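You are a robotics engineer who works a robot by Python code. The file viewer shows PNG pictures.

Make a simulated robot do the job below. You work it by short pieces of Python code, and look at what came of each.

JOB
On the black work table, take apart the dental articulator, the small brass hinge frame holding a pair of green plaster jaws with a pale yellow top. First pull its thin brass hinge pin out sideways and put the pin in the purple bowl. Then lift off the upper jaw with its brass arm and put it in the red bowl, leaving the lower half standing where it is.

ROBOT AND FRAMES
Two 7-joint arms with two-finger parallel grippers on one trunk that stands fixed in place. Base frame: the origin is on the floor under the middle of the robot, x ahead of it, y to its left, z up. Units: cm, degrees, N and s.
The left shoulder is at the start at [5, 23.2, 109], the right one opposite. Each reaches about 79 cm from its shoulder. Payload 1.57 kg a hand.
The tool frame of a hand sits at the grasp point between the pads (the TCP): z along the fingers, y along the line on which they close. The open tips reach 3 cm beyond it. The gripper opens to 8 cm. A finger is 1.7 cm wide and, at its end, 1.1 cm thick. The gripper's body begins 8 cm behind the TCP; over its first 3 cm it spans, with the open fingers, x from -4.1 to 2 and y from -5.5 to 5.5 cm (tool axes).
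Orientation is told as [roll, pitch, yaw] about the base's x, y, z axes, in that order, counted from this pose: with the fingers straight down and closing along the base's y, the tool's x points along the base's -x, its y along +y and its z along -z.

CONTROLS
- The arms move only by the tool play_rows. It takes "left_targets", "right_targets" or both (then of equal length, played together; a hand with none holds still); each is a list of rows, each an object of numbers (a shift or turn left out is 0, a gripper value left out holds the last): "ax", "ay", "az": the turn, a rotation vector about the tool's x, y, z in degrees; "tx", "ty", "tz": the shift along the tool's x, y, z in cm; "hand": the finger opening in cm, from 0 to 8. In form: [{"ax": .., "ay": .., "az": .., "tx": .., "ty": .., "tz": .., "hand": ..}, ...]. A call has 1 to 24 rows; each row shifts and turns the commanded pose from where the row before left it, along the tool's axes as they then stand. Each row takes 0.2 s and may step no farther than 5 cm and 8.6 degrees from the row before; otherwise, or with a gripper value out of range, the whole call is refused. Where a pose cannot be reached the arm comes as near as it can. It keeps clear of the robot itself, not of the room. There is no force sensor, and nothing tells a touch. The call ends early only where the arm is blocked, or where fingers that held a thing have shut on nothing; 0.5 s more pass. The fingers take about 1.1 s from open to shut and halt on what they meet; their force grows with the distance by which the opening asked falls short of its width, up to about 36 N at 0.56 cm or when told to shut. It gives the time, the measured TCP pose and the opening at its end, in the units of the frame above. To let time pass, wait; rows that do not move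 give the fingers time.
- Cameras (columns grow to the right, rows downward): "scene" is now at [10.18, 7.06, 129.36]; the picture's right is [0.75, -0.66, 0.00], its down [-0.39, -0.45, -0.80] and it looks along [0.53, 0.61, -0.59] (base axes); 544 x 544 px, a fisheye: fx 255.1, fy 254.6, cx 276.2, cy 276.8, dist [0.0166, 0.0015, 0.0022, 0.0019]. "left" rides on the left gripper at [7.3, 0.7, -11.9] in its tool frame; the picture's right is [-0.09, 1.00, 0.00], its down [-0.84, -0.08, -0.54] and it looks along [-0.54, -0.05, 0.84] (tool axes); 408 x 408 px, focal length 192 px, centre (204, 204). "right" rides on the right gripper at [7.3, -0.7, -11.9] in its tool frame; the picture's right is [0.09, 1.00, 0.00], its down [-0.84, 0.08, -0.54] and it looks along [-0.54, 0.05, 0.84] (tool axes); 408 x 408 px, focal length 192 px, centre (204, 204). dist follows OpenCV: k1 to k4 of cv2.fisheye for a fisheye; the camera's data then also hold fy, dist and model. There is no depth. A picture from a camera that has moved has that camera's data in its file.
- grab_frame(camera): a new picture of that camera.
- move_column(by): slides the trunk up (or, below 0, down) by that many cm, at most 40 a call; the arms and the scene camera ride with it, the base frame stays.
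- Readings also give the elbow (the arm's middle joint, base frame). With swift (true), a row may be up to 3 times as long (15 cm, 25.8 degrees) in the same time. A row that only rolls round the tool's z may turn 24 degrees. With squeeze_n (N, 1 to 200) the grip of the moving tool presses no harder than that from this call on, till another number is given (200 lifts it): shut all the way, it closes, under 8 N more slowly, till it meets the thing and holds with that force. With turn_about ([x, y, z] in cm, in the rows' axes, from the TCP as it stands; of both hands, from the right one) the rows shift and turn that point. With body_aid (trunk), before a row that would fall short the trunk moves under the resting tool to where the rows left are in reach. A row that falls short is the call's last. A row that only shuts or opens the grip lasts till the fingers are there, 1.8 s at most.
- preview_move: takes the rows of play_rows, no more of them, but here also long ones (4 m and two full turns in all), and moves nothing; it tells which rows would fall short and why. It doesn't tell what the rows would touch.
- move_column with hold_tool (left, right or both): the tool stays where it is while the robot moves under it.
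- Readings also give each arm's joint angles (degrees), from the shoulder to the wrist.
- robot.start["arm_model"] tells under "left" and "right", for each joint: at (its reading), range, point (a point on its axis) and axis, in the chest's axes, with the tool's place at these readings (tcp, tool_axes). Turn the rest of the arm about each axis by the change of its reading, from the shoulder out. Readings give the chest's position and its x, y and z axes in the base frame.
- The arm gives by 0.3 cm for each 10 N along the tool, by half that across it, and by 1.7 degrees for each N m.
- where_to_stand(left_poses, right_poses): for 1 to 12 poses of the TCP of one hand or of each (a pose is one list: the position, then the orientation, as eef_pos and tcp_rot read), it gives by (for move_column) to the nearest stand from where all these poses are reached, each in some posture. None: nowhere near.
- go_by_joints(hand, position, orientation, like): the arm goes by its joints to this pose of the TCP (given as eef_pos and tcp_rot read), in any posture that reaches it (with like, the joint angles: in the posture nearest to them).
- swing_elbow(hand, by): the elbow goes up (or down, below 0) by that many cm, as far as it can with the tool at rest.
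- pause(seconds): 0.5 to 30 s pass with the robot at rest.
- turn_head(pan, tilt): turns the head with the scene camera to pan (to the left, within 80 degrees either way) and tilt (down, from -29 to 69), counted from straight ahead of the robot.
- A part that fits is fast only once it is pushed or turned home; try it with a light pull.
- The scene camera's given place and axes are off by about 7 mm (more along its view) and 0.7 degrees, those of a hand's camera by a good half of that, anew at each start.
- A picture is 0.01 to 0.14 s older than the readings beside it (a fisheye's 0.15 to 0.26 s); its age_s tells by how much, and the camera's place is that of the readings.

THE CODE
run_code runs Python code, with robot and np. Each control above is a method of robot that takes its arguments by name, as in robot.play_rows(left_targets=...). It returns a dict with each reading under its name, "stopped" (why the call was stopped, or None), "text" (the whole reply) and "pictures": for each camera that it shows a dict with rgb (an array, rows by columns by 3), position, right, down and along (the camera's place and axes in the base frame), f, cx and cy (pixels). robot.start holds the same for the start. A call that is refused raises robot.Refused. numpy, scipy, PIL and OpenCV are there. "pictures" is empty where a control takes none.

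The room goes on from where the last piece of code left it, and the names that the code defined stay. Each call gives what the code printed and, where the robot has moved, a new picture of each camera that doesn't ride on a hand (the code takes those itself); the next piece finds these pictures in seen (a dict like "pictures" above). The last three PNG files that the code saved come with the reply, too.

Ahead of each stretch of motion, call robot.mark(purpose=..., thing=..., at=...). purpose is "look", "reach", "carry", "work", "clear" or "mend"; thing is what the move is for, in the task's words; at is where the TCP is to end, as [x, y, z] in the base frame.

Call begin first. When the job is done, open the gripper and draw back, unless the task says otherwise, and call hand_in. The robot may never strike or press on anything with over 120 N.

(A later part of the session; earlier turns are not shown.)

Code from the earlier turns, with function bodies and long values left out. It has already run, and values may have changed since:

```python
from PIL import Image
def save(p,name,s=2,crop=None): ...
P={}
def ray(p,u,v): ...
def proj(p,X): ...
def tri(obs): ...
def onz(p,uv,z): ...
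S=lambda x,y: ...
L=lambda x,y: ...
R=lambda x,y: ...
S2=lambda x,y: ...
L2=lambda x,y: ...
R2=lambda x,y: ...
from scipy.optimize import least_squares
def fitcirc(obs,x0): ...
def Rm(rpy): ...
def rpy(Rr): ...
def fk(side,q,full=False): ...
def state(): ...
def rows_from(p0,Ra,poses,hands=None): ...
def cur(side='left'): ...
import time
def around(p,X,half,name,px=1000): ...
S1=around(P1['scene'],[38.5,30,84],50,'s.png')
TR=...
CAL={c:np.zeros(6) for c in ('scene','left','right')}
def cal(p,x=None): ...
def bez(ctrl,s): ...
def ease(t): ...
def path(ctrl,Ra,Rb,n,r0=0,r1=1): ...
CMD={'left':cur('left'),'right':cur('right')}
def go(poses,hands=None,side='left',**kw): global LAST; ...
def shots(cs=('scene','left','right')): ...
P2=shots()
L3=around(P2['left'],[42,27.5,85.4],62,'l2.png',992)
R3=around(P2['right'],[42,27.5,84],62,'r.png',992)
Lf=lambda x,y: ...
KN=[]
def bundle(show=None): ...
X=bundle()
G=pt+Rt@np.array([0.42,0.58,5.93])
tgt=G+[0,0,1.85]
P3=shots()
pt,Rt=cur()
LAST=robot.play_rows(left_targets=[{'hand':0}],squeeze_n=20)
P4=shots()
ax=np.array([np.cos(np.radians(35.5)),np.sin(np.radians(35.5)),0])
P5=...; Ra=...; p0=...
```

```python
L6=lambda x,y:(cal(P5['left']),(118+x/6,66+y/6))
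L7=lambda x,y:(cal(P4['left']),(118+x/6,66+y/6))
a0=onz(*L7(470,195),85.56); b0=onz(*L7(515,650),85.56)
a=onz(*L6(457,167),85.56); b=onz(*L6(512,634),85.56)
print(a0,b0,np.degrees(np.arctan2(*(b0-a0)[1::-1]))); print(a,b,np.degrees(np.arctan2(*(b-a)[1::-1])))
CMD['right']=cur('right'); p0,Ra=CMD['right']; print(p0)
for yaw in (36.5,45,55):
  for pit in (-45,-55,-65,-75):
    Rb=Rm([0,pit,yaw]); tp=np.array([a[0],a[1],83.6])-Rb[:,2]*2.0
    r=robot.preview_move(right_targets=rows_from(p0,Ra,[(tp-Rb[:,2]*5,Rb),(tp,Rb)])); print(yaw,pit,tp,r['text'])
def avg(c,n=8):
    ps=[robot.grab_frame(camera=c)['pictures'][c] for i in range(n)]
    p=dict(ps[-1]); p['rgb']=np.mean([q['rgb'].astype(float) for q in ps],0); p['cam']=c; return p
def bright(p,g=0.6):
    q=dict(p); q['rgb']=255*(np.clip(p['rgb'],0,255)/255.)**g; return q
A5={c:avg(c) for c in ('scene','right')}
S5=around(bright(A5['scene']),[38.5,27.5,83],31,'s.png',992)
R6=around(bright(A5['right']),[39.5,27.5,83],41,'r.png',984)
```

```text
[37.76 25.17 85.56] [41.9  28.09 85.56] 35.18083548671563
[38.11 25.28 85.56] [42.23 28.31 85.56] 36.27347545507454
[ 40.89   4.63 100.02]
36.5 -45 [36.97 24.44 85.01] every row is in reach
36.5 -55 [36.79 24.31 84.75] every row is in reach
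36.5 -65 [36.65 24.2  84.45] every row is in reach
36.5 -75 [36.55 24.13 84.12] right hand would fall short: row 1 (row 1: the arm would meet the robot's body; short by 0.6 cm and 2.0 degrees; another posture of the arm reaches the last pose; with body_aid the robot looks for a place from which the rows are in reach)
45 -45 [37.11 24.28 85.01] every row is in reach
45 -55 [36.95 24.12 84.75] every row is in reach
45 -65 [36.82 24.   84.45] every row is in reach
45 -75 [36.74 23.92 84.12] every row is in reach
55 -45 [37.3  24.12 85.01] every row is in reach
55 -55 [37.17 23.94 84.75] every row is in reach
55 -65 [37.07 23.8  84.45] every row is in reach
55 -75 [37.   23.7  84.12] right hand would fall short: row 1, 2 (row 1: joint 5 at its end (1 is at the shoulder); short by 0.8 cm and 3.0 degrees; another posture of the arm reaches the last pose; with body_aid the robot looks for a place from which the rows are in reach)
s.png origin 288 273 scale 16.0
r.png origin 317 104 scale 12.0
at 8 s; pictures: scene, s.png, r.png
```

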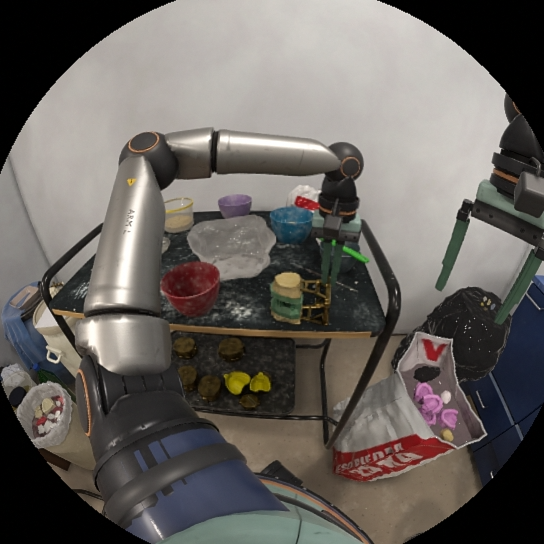

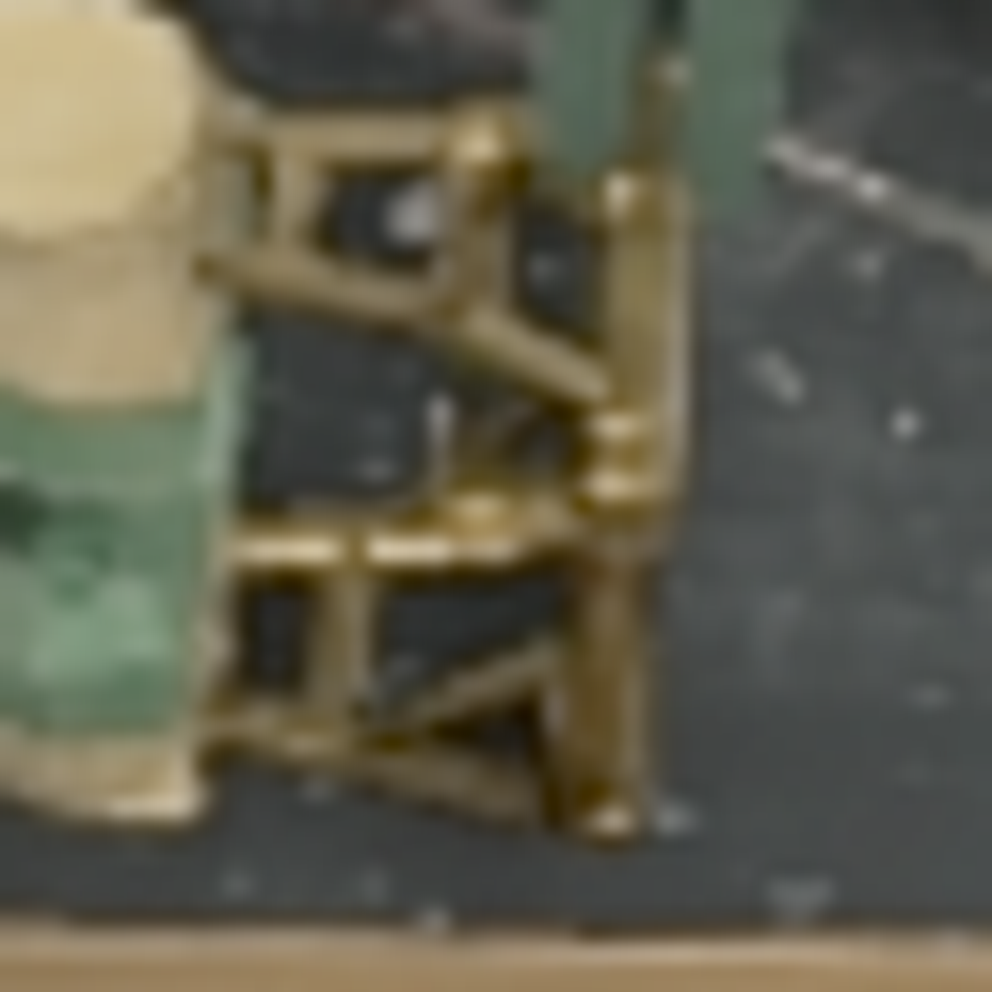

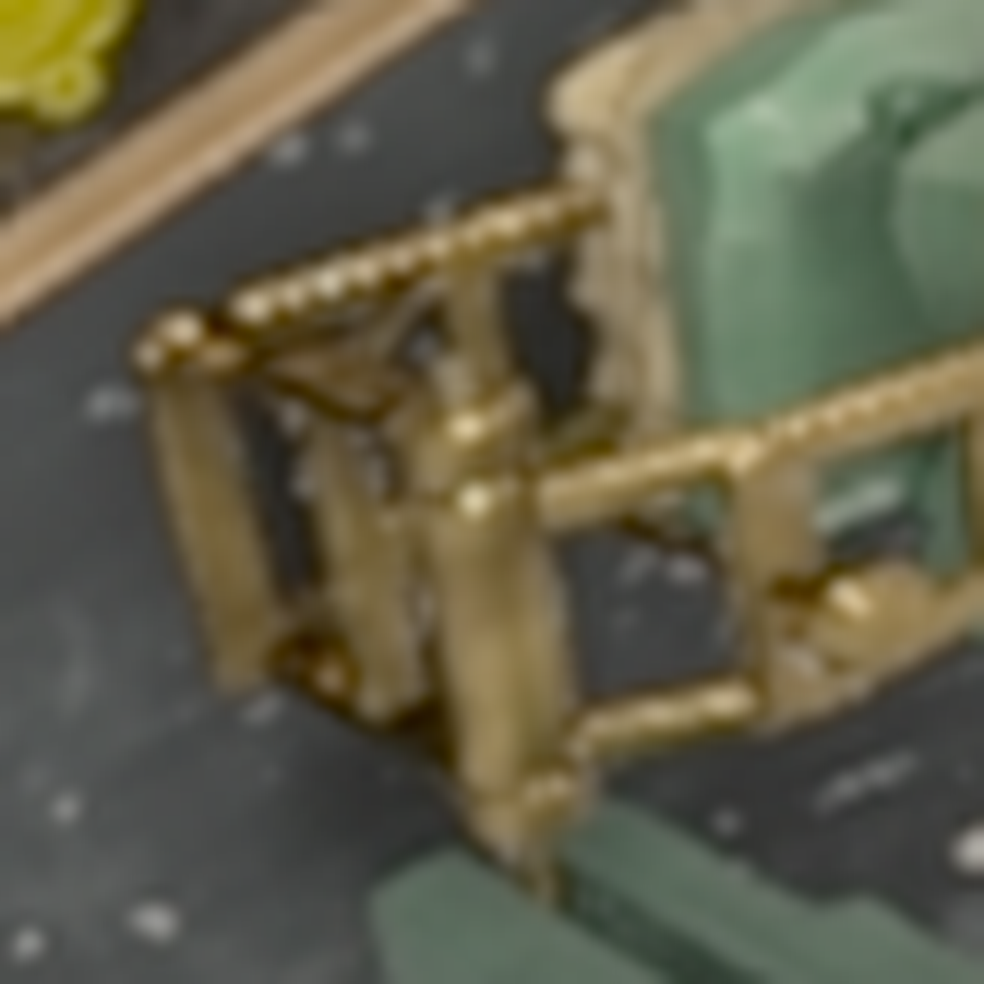

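```python
Rb=Rm([0,-62,36.3]); POST=np.array([a[0],a[1],84.0]); tp=POST-Rb[:,2]*2.2
pre=tp-Rb[:,2]*4.0
robot.mark(purpose='reach',thing='lower half of the articulator',at=list(map(float,tp)))
p0,Ra=CMD['right']; n=13
go(path([p0,[34.5,12,92],pre-Rb[:,2]*2.5+[0.5,-0.7,0],pre],Ra,Rb,n,0,0.92),[max(2.6,8-0.6*(i+1)) for i in range(n)],side='right')
time.sleep(0.3)
P6={c:avg(c,4) for c in ('scene','left','right')}
save(P6['right'],'r.png',2.5)
R7=around(bright(P6['right'],0.75),POST+[0,0,-0.5],62,'r2.png',992)
save(P6['left'],'l.png',4,(90,0,340,250))
```

```text
stopped None t 11.3 cmd [33.69 22.04 86.91] [ -0.  -62.   36.3] is [33.68, 22.0, 86.87] [0.4, -62.0, 36.1] w 2.63 q [125.3, -16.9, -101.3, 108.8, -130.9, 67.4, -67.9] elbow [27.66, -12.55, 109.66] chest [-0.03, 0.05, 94.13]
r2.png origin 142 103 scale 8.0
at 11 s; pictures: scene, r.png, r2.png, l.png
```

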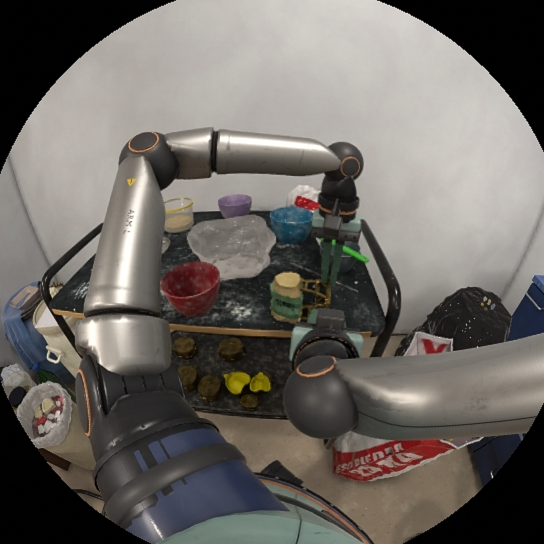

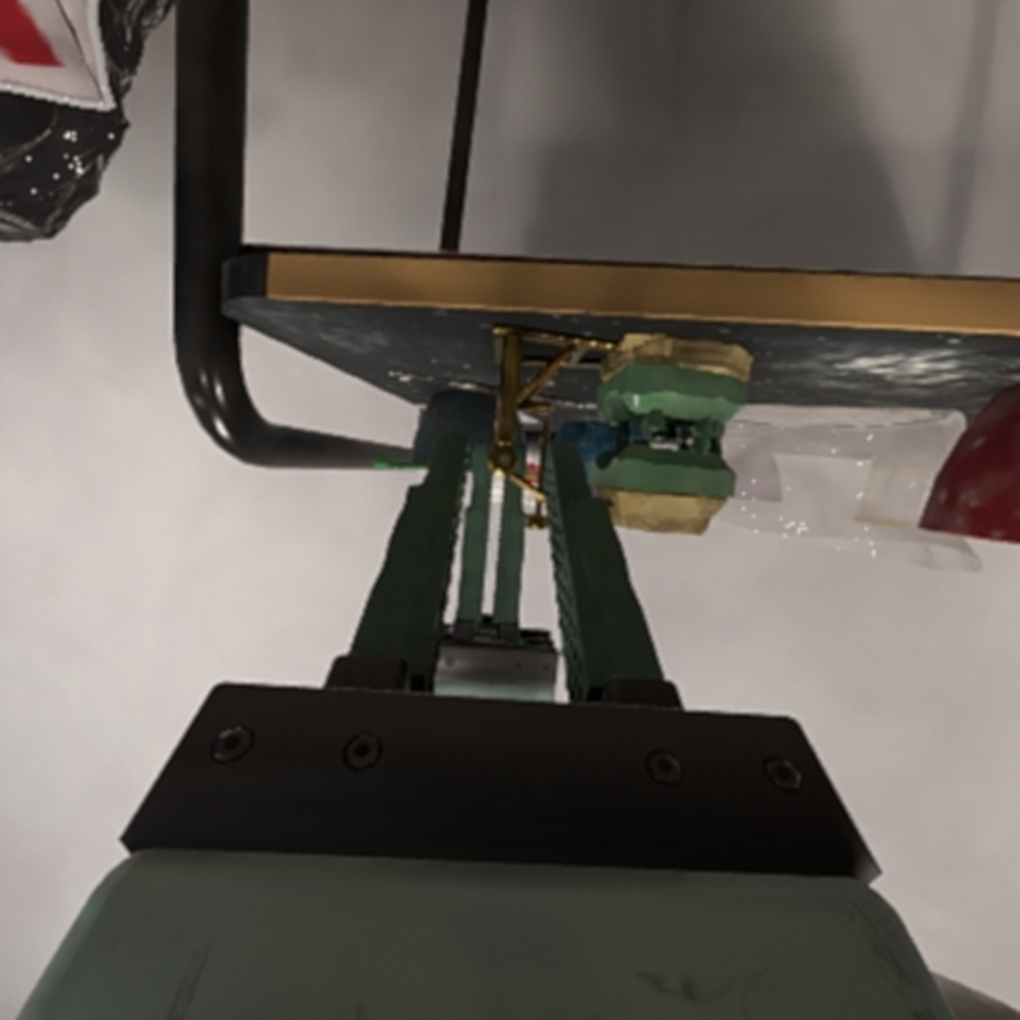

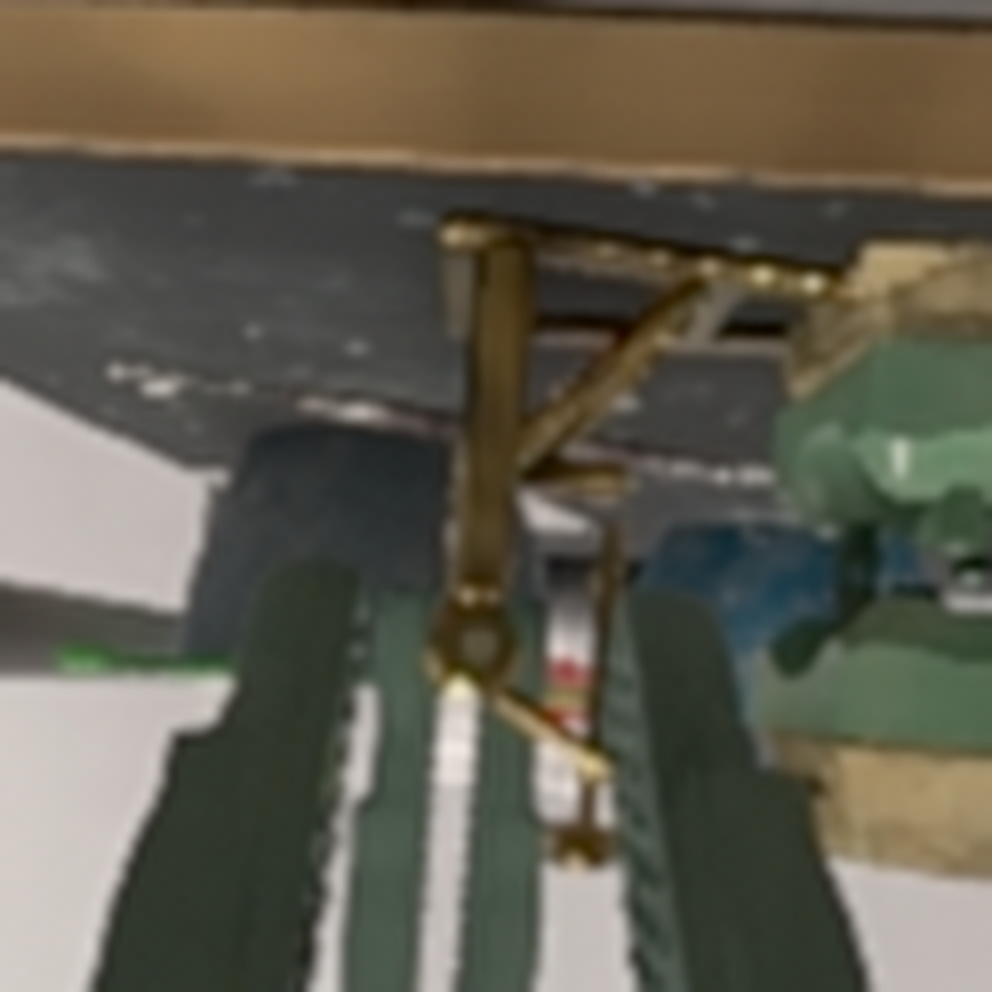

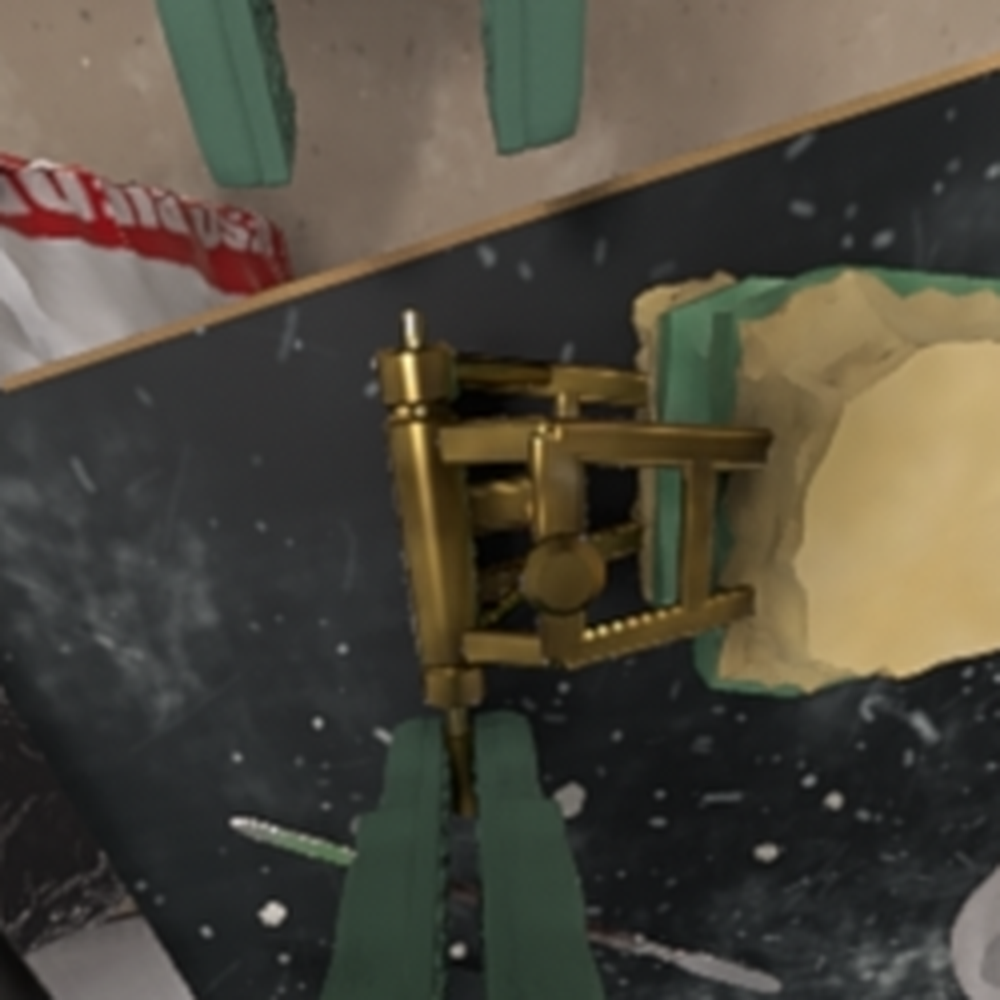

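```python
pr,Rr=cur('right'); w=LAST['right_width']/2
L8=lambda x,y:(P6['left'],(90+x/4,y/4))
for s in (-1,1):
    for xx in (0.85,-0.85):
        F=pr+Rr@np.array([xx,s*w,3])
        print(s,xx,F,'R',(proj(cal(P6['right']),F)-[142,103])*8,'L',(proj(cal(P6['left']),F)-[90,0])*4)
for (s,xx),uv in {(-1,.85):R7(361,565),(1,.85):R7(636,588)}.items(): KN.append((uv[0],uv[1],pr+Rr@np.array([xx,s*w,3]),np.array([.4,1.2])))
for (s,xx),uv in {(-1,-.85):L8(265,186),(1,-.85):L8(501,154)}.items(): KN.append((uv[0],uv[1],pr+Rr@np.array([xx,s*w,3]),np.array([1.5,1.5])))
TR['thin end B']=[R7(476,643),L8(409,311)]
TR['near collar B']=[R7(473,641),L8(417,375),R6(470,440)]
TR['crumb3']+=[R7(358,347)]
X=bundle(['tip','collar','near collar','thin end B','near collar B','crumb3','top'])
for n in ('thin end B','near collar B'): print(n,Rr.T@(X[n]-pr))
R8=around(bright(P6['right'],0.75),[35.5,32.3,84],45,'r2.png',990)
Image.open('r2.png').rotate(180).save('r2.png')
```

```text
-1 0.85 [36.27 22.28 84.71] R [332.06 584.13] L [293.25 115.66]
-1 -0.85 [36.91 22.75 86.21] R [326.12 724.21] L [285.72 170.08]
1 0.85 [34.7  24.4  84.72] R [581.09 607.33] L [479.8   87.33]
1 -0.85 [35.35 24.87 86.22] R [561.8  745.22] L [488.24 140.23]
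scene [ 0.11 -0.26 -1.35  0.13  0.04  0.44]
left [-0.04 -0.31 -0.03  0.56 -0.35  0.05]
right [-0.07 -0.12 -0.31 -0.1   0.28 -0.64]
tip [43.94 29.61 85.4 ] [0.32 0.32 0.3  0.38 0.59 0.22 0.52 0.45]
collar [41.75 27.92 85.51] [0.28 0.55 0.41 0.34 1.01 1.04 1.21 0.76]
near collar [37.64 24.98 85.46] [0.26 1.01 0.68 1.   0.32]
top [35.16 32.45 87.86] [0.75 0.75 1.11 0.7  1.22]
crumb3 [46.44 28.47 79.98] [0.48 0.54 0.66 0.15 0.55 0.22 0.3  0.44 0.3 ]
thin end B [37.42 24.73 85.27] [0.52 0.32]
near collar B [38.1  25.23 85.23] [0.58 0.47 0.24]
known [array([0.56, 1.02]), array([0.02, 1.15]), array([ 1.38, -0.15]), array([ 0.45, -0.22]), array([0.08, 0.02]), array([1.3 , 1.06]), array([-2.06,  1.23]), array([ 5.97, -1.81]), array([-2.8 , -1.08])]
thin end B [-0.76 -0.03  4.83]
near collar B [-1.12 -0.04  5.6 ]
r2.png origin 221 132 scale 11.0
at 11 s; pictures: r2.png
```

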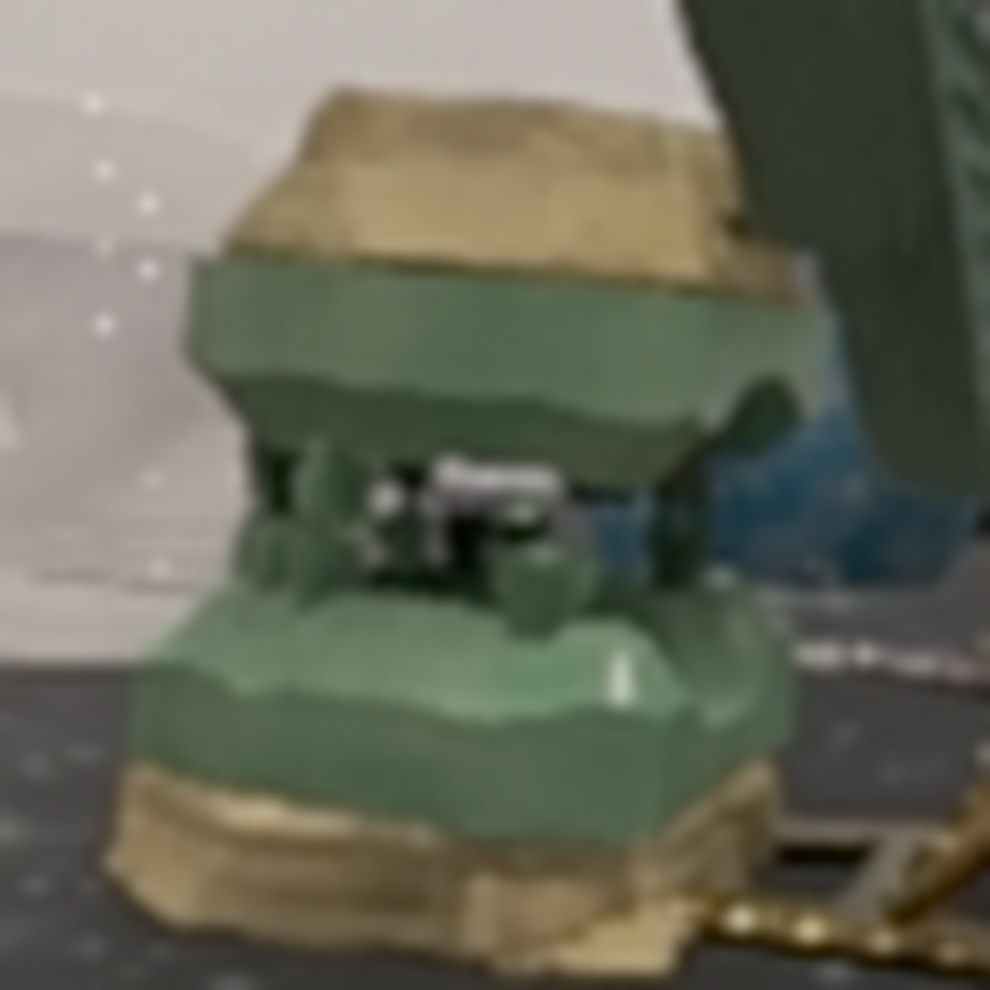

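```python
KN=KN[:-2]
p0,Ra=CMD['right']
tp=p0+Rr@(Rr.T@(X['near collar B']+[0,0,0.08]-pr)-np.array([-0.35,0,2.6]))
robot.mark(purpose='reach',thing='lower half of the articulator',at=list(map(float,tp)))
go(path([p0,tp],Ra,Ra,5),[2.3,2.0,2.0,2.0,2.0],side='right')
time.sleep(0.3)
P7={c:avg(c,3) for c in ('left','right')}
save(bright(P7['left'],0.8),'l.png',10,(145,45,245,145))
save(bright(P7['right'],0.65),'r.png',10,(152,140,252,240))
```

```text
stopped None t 12.6 cmd [36.14 23.8  86.26] [ -0.  -62.   36.3] is [36.17, 23.89, 85.92] [0.2, -62.0, 36.3] w 2.01 q [123.1, -18.8, -103.8, 102.1, -131.8, 63.4, -70.7] elbow [28.16, -11.82, 108.32] chest [-0.03, 0.05, 94.13]
at 13 s; pictures: scene, l.png, r.png
```

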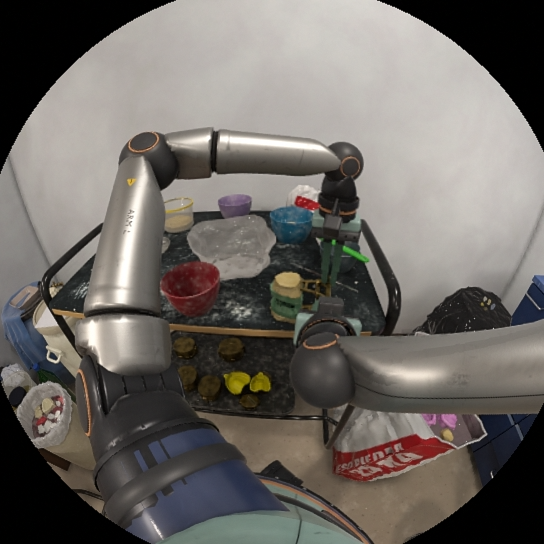

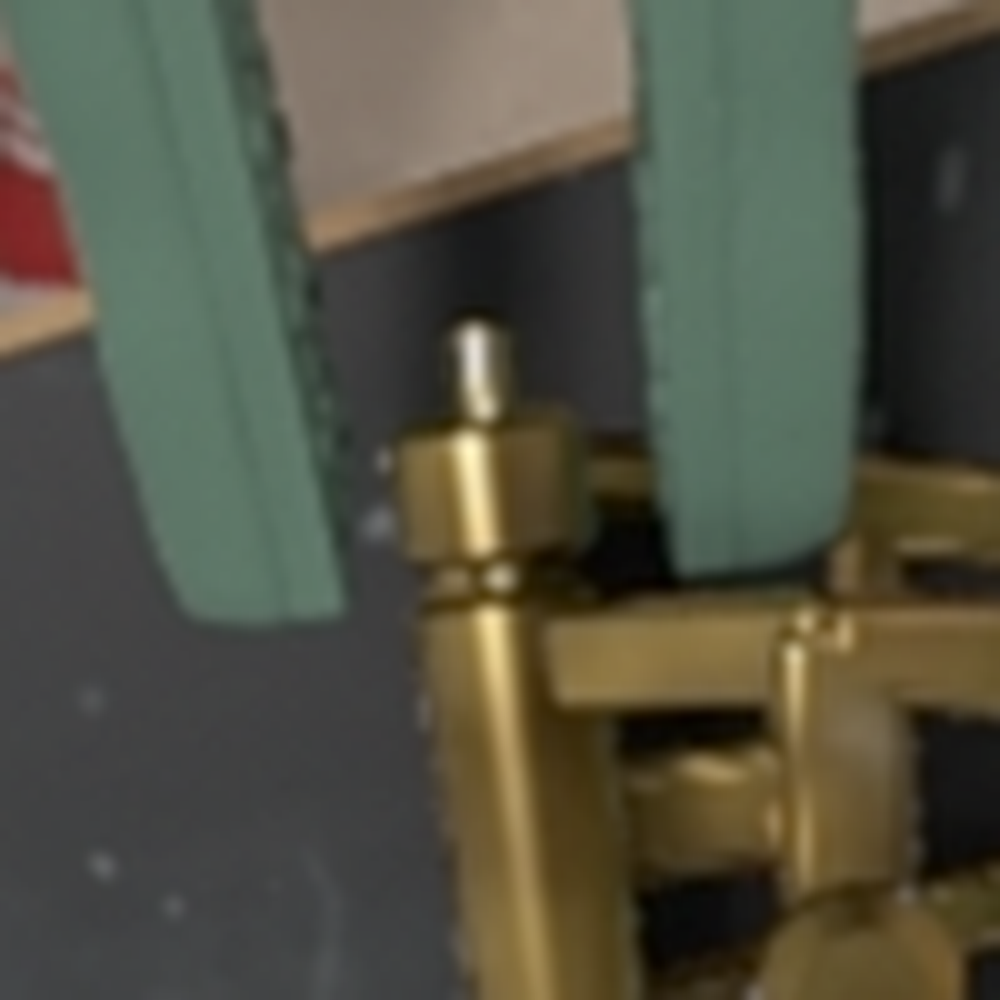

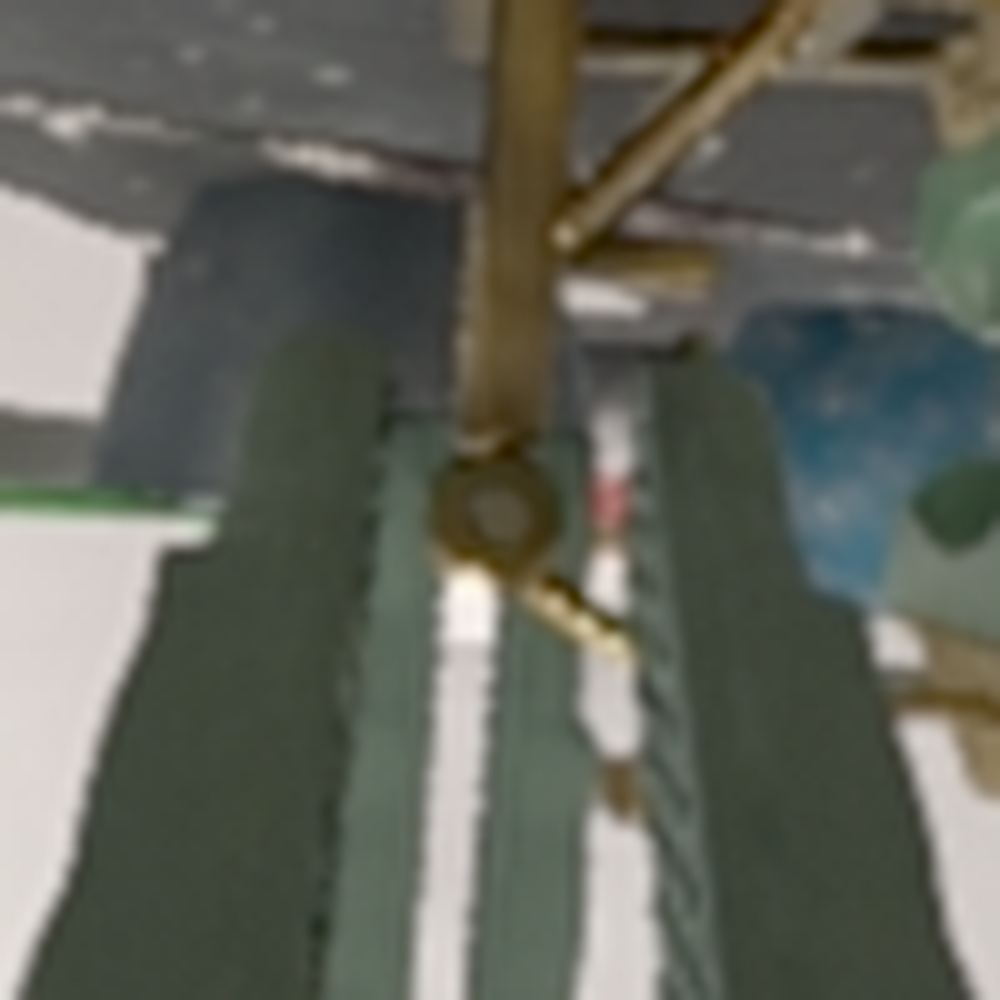

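```python
pr,Rr=cur('right')
for n in ('thin end B','near collar B'): print(n,Rr.T@(X[n]-pr),(proj(cal(P7['right']),X[n])-[152,140])*10)
w=LAST['right_width']/2
for s in (-1,1):
    for xx,zz in ((0.85,3),(-0.85,3),(-0.6,2.4)):
        F=pr+Rr@np.array([xx,s*w,zz])
        print(s,xx,F,'R',(proj(cal(P7['right']),F)-[152,140])*10,'L',(proj(cal(P7['left']),F)-[145,45])*10)
print(LAST['text'])
```

```text
thin end B [-0.13 -0.07  1.63] [503.3  493.16]
near collar B [-0.49 -0.08  2.4 ] [499.27 486.9 ]
-1 0.85 [38.57 24.42 83.76] R [407.11 304.81] L [363.2  478.87]
-1 -0.85 [39.22 24.89 85.26] R [393.51 480.26] L [360.58 630.64]
-1 -0.6 [38.7  24.51 85.32] R [391.47 487.61] L [341.7  517.91]
1 0.85 [37.38 26.04 83.76] R [640.75 327.78] L [652.1  441.72]
1 -0.85 [38.02 26.51 85.26] R [614.92 500.92] L [669.22 592.48]
1 -0.6 [37.5  26.13 85.32] R [621.33 509.01] L [660.35 477.31]
t: 12.6
left_eef_pos: [43.98, 29.68, 87.27]
left_tcp_rot: [0.1, -0.1, 35.7]
left_width: 0.53
left_joint angles: [-36.0, 134.7, 41.2, 95.6, 124.2, -83.2, 68.0]
left_elbow: [19.37, 43.55, 110.33]
right_eef_pos: [36.17, 23.89, 85.92]
right_tcp_rot: [0.2, -62.0, 36.3]
right_width: 2.01
right_joint angles: [123.1, -18.8, -103.8, 102.1, -131.8, 63.4, -70.7]
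right_elbow: [28.16, -11.82, 108.32]
right joints allow a turn about the tool's z of: [280.0, -10.0]
trunk travel left (down, up): [-10.8, 33.5]
chest position: [-0.03, 0.05, 94.13]
chest axes: [[1.0, 0.0, 0.0], [0.0, 1.0, 0.0], [0.0, 0.0, 1.0]]
head pan, tilt: [48.8, 36.4]
at 13 s; pictures: none, as the robot has not moved
```

```python
p0,Ra=CMD['right']
ax=np.array([np.cos(np.radians(36.0)),np.sin(np.radians(36.0)),0]); lat=np.array([-ax[1],ax[0],0])
tp=p0+[0,0,0.15]-0.07*lat-0.08*ax
go([(tp,Ra),(tp,Ra)],[1.7,0],side='right',squeeze_n=25)
P8={c:avg(c,2) for c in ('left','right')}
save(bright(P8['left'],0.8),'l1.png',6,(118,46,284,212))
save(bright(P8['right'],0.65),'r.png',10,(152,140,252,240))
if 0.6<LAST['right_width']<1.35:
    p0,Ra=CMD['left']
    robot.mark(purpose='work',thing='brass hinge pin',at=list(map(float,p0+ax*7.0)))
    go([(p0+ax*s,Ra) for s in (0.2,0.55,0.95,1.3,1.5)])
    P9={c:avg(c,2) for c in ('left','right')}
    save(bright(P9['left'],0.8),'l2.png',5,(100,12,300,212))
    print(LAST['right_eef_pos'],LAST['right_width'])
```

```text
stopped None t 13.8 cmd [36.12 23.7  86.41] [ -0.  -62.   36.3] is [36.19, 23.67, 86.24] [0.3, -62.2, 36.1] w 1.2 q [123.3, -18.4, -103.5, 102.4, -131.6, 63.4, -70.9] elbow [27.93, -12.12, 108.46] chest [-0.03, 0.05, 94.13]
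stopped None t 15.2 cmd [45.09 30.44 87.4 ] [ 0.   0.  35.5] is [45.03, 30.41, 87.22] [0.1, -0.1, 35.7] w 0.53 q [-37.6, 135.4, 41.2, 91.8, 124.2, -83.7, 65.3] elbow [19.57, 42.78, 110.24] chest [-0.03, 0.05, 94.13]
[36.22, 23.71, 86.24] 1.2
at 15 s; pictures: scene, l1.png, r.png, l2.png
```

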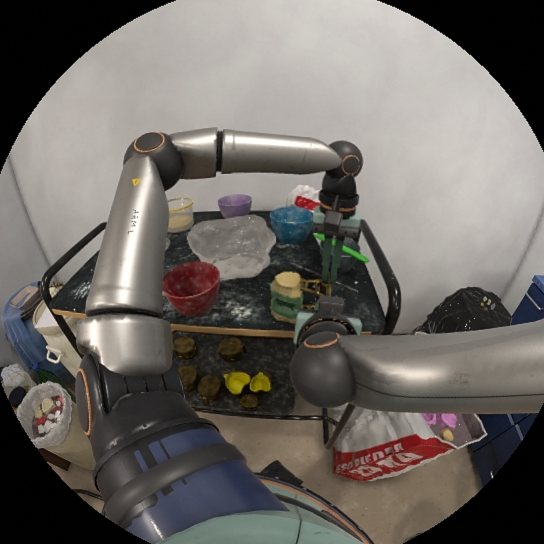

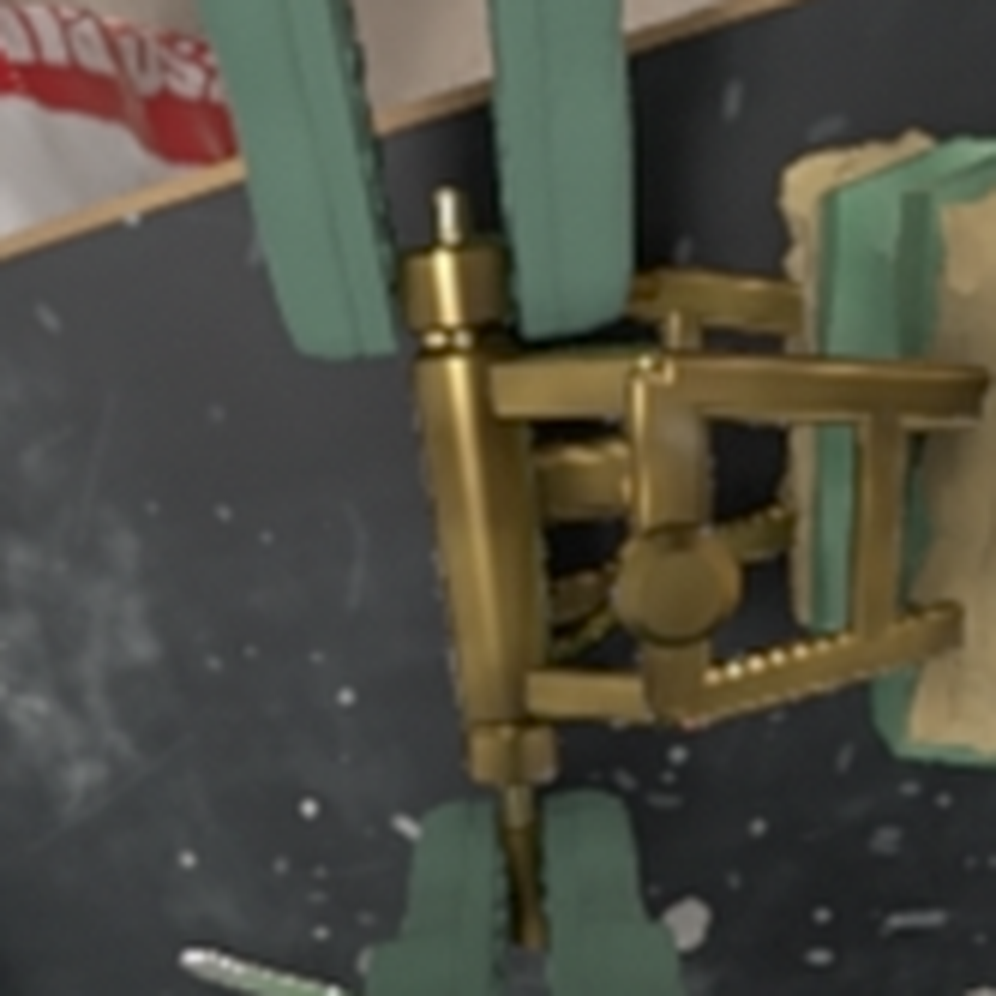

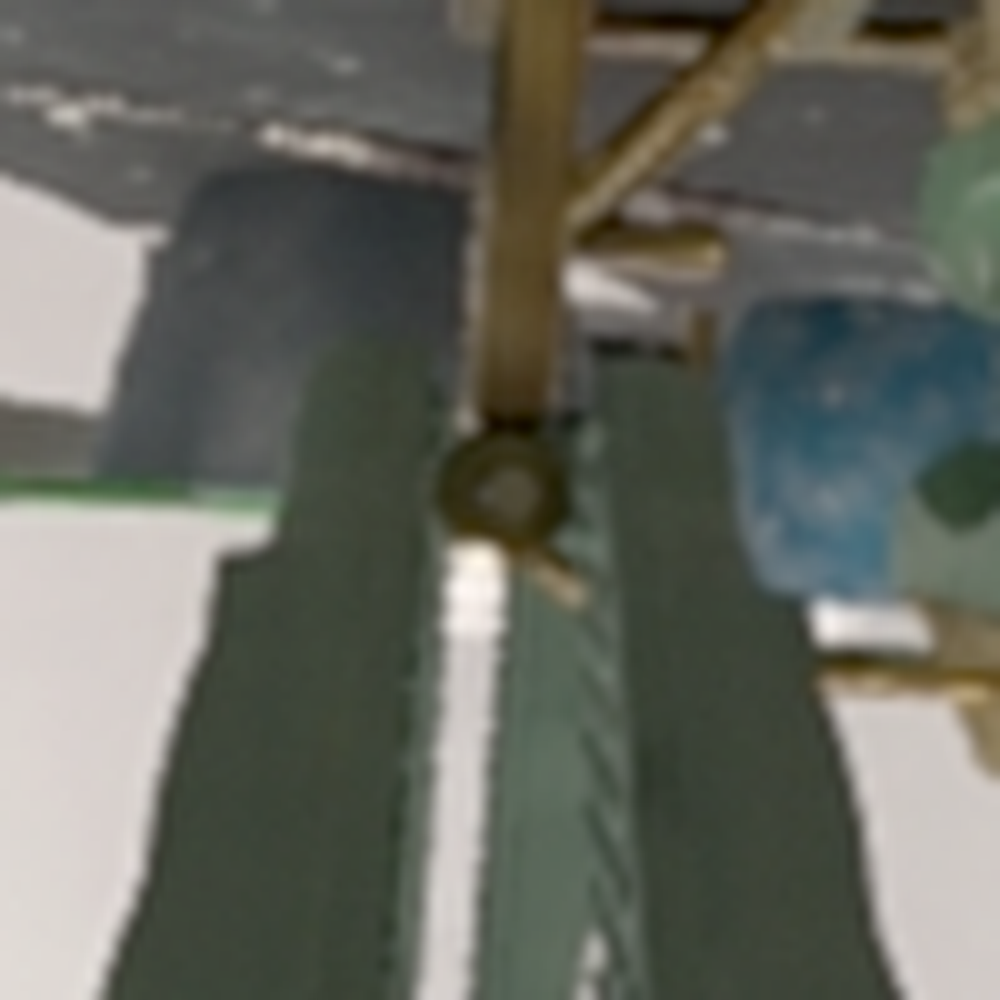

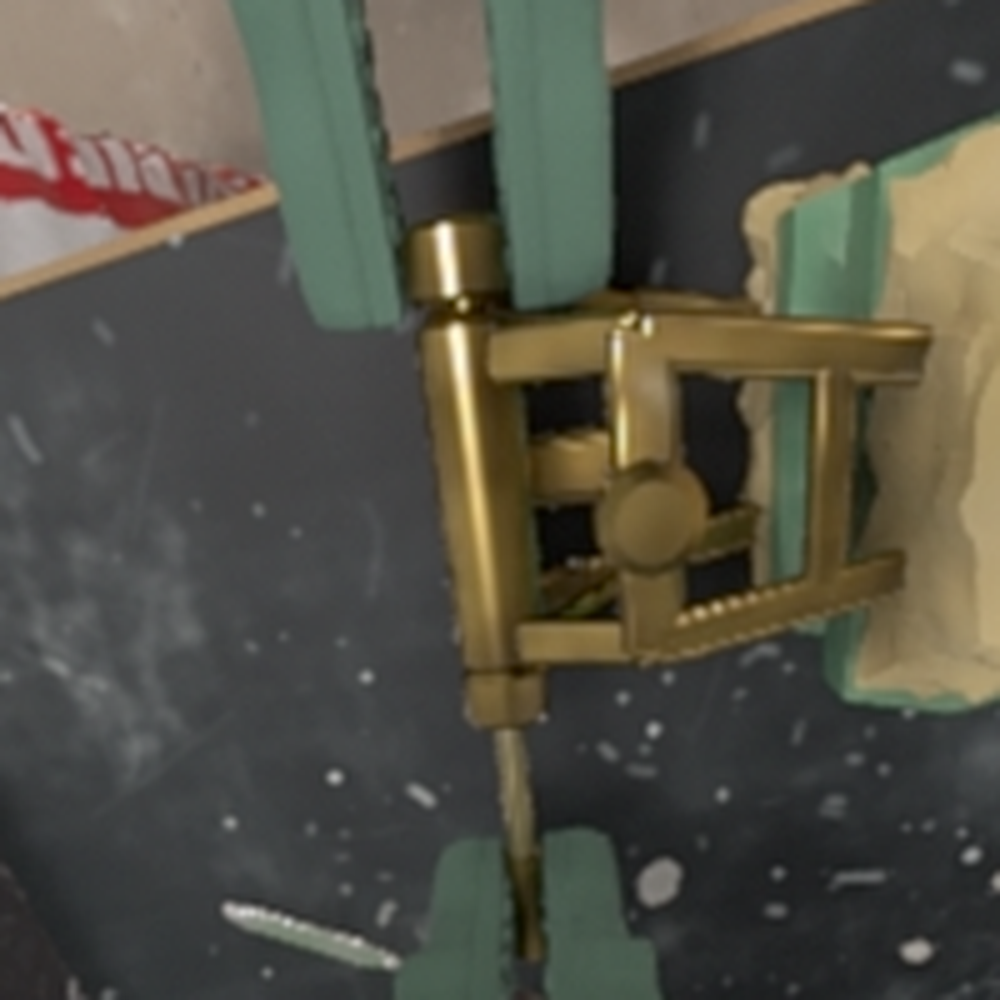

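```python
C=lambda o:(cal(o[0]),o[1])
so=[S2(*q) for q in [(780,372),(810,412),(860,424),(922,385)]]+[S1(620,55),S1(700,110),S1(830,135)]
lo=[(P['left'],(140+x/10,160+y/10)) for x,y in [(255,375),(320,300),(420,275),(540,310),(590,365),(590,500),(450,582),(320,550)]]+[Lf(468,611),Lf(510,606),Lf(570,619)]
ro=[R2(*q) for q in [(800,453),(852,485),(800,541),(750,515)]]
gb=fitcirc([C(o) for o in so+lo+ro],[57,36,85,5]); print('grey',gb)
for o in (Lf(468,611),Lf(510,606),Lf(570,619),S1(700,110),S1(830,135)):
    q=onz(*C(o),gb[0][2]); print(q,(q-CMD['left'][0])@ax,(q-CMD['left'][0])@lat)
L9=lambda x,y:(cal(P9['left']),(100+x/5,12+y/5))
pt,Rt=cur()
for uv in (L9(506,727),L9(523,858),L9(531,958),L9(455,258),L9(503,700)):
    q=onz(*uv,85.4); print(q,Rt.T@(q-pt))
save(bright(P9['left'],0.8),'l.png',2.5)
```

```text
grey (array([55.86, 35.64, 85.88,  5.02]), np.float64(0.9601471905912318))
[52.83 31.46 85.88] 6.8617899234830135 -3.7338915087343616
[51.51 33.07 85.88] 6.74025400789775 -1.6464853238975852
[50.76 36.09 85.88] 7.912807691230609 1.231084361430678
[50.92 34.83 85.88] 7.299979826397101 0.1221458860011843
[52.34 32.19 85.88] 6.896092142600515 -2.856296928779699
[42.74 28.55 85.4 ] [ 2.95 -0.18  1.81]
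[44.45 29.83 85.4 ] [ 0.81 -0.13  1.82]
[45.99 30.89 85.4 ] [-1.06 -0.17  1.82]
[38.24 25.3  85.4 ] [ 8.5  -0.19  1.8 ]
[42.42 28.32 85.4 ] [ 3.34 -0.18  1.81]
at 15 s; pictures: l.png
```

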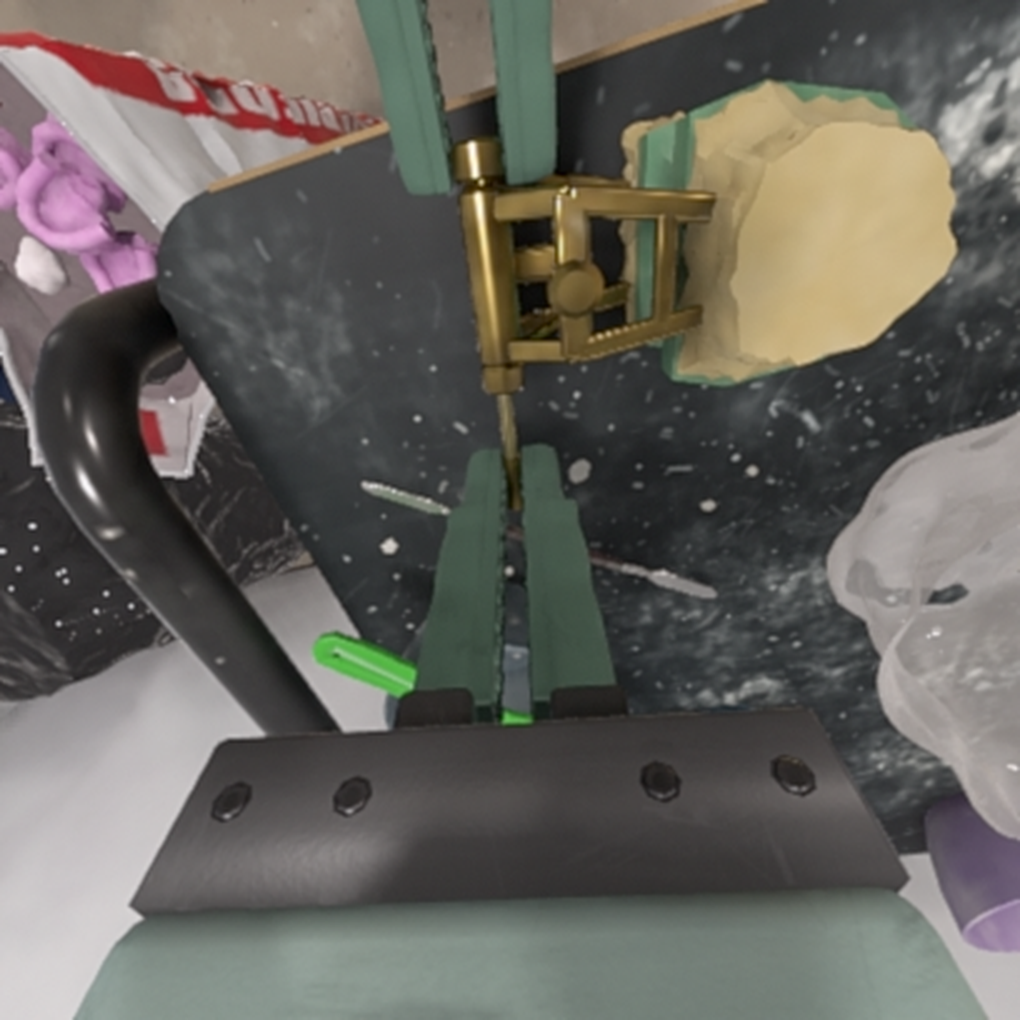

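```python
p0,Ra=CMD['left']
ax2=np.array([np.cos(np.radians(35.6)),np.sin(np.radians(35.6)),0])
tp=p0+ax2*5.3+[0,0,0.05]
robot.mark(purpose='work',thing='brass hinge pin',at=list(map(float,tp)))
go(path([p0,tp],Ra,Ra,12))
P10={c:avg(c,2) for c in ('left','right','scene')}
save(bright(P10['left'],0.8),'l.png',2.5)
save(bright(P10['left'],0.8),'l2.png',5,(100,12,300,212))
save(bright(P10['right'],0.7),'r.png',4,(160,100,408,280)); Image.open('r.png').rotate(180).save('r.png')
print(LAST['right_eef_pos'],LAST['right_width'])
```

```text
stopped None t 17.8 cmd [49.4  33.53 87.45] [ 0.   0.  35.5] is [49.4, 33.57, 87.36] [0.1, -0.1, 35.5] w 0.53 q [-44.0, 138.8, 41.7, 77.0, 124.9, -85.7, 55.4] elbow [21.81, 41.57, 109.51] chest [-0.02, 0.05, 94.13]
[36.21, 23.69, 86.24] 1.2
at 18 s; pictures: scene, l.png, l2.png, r.png
```

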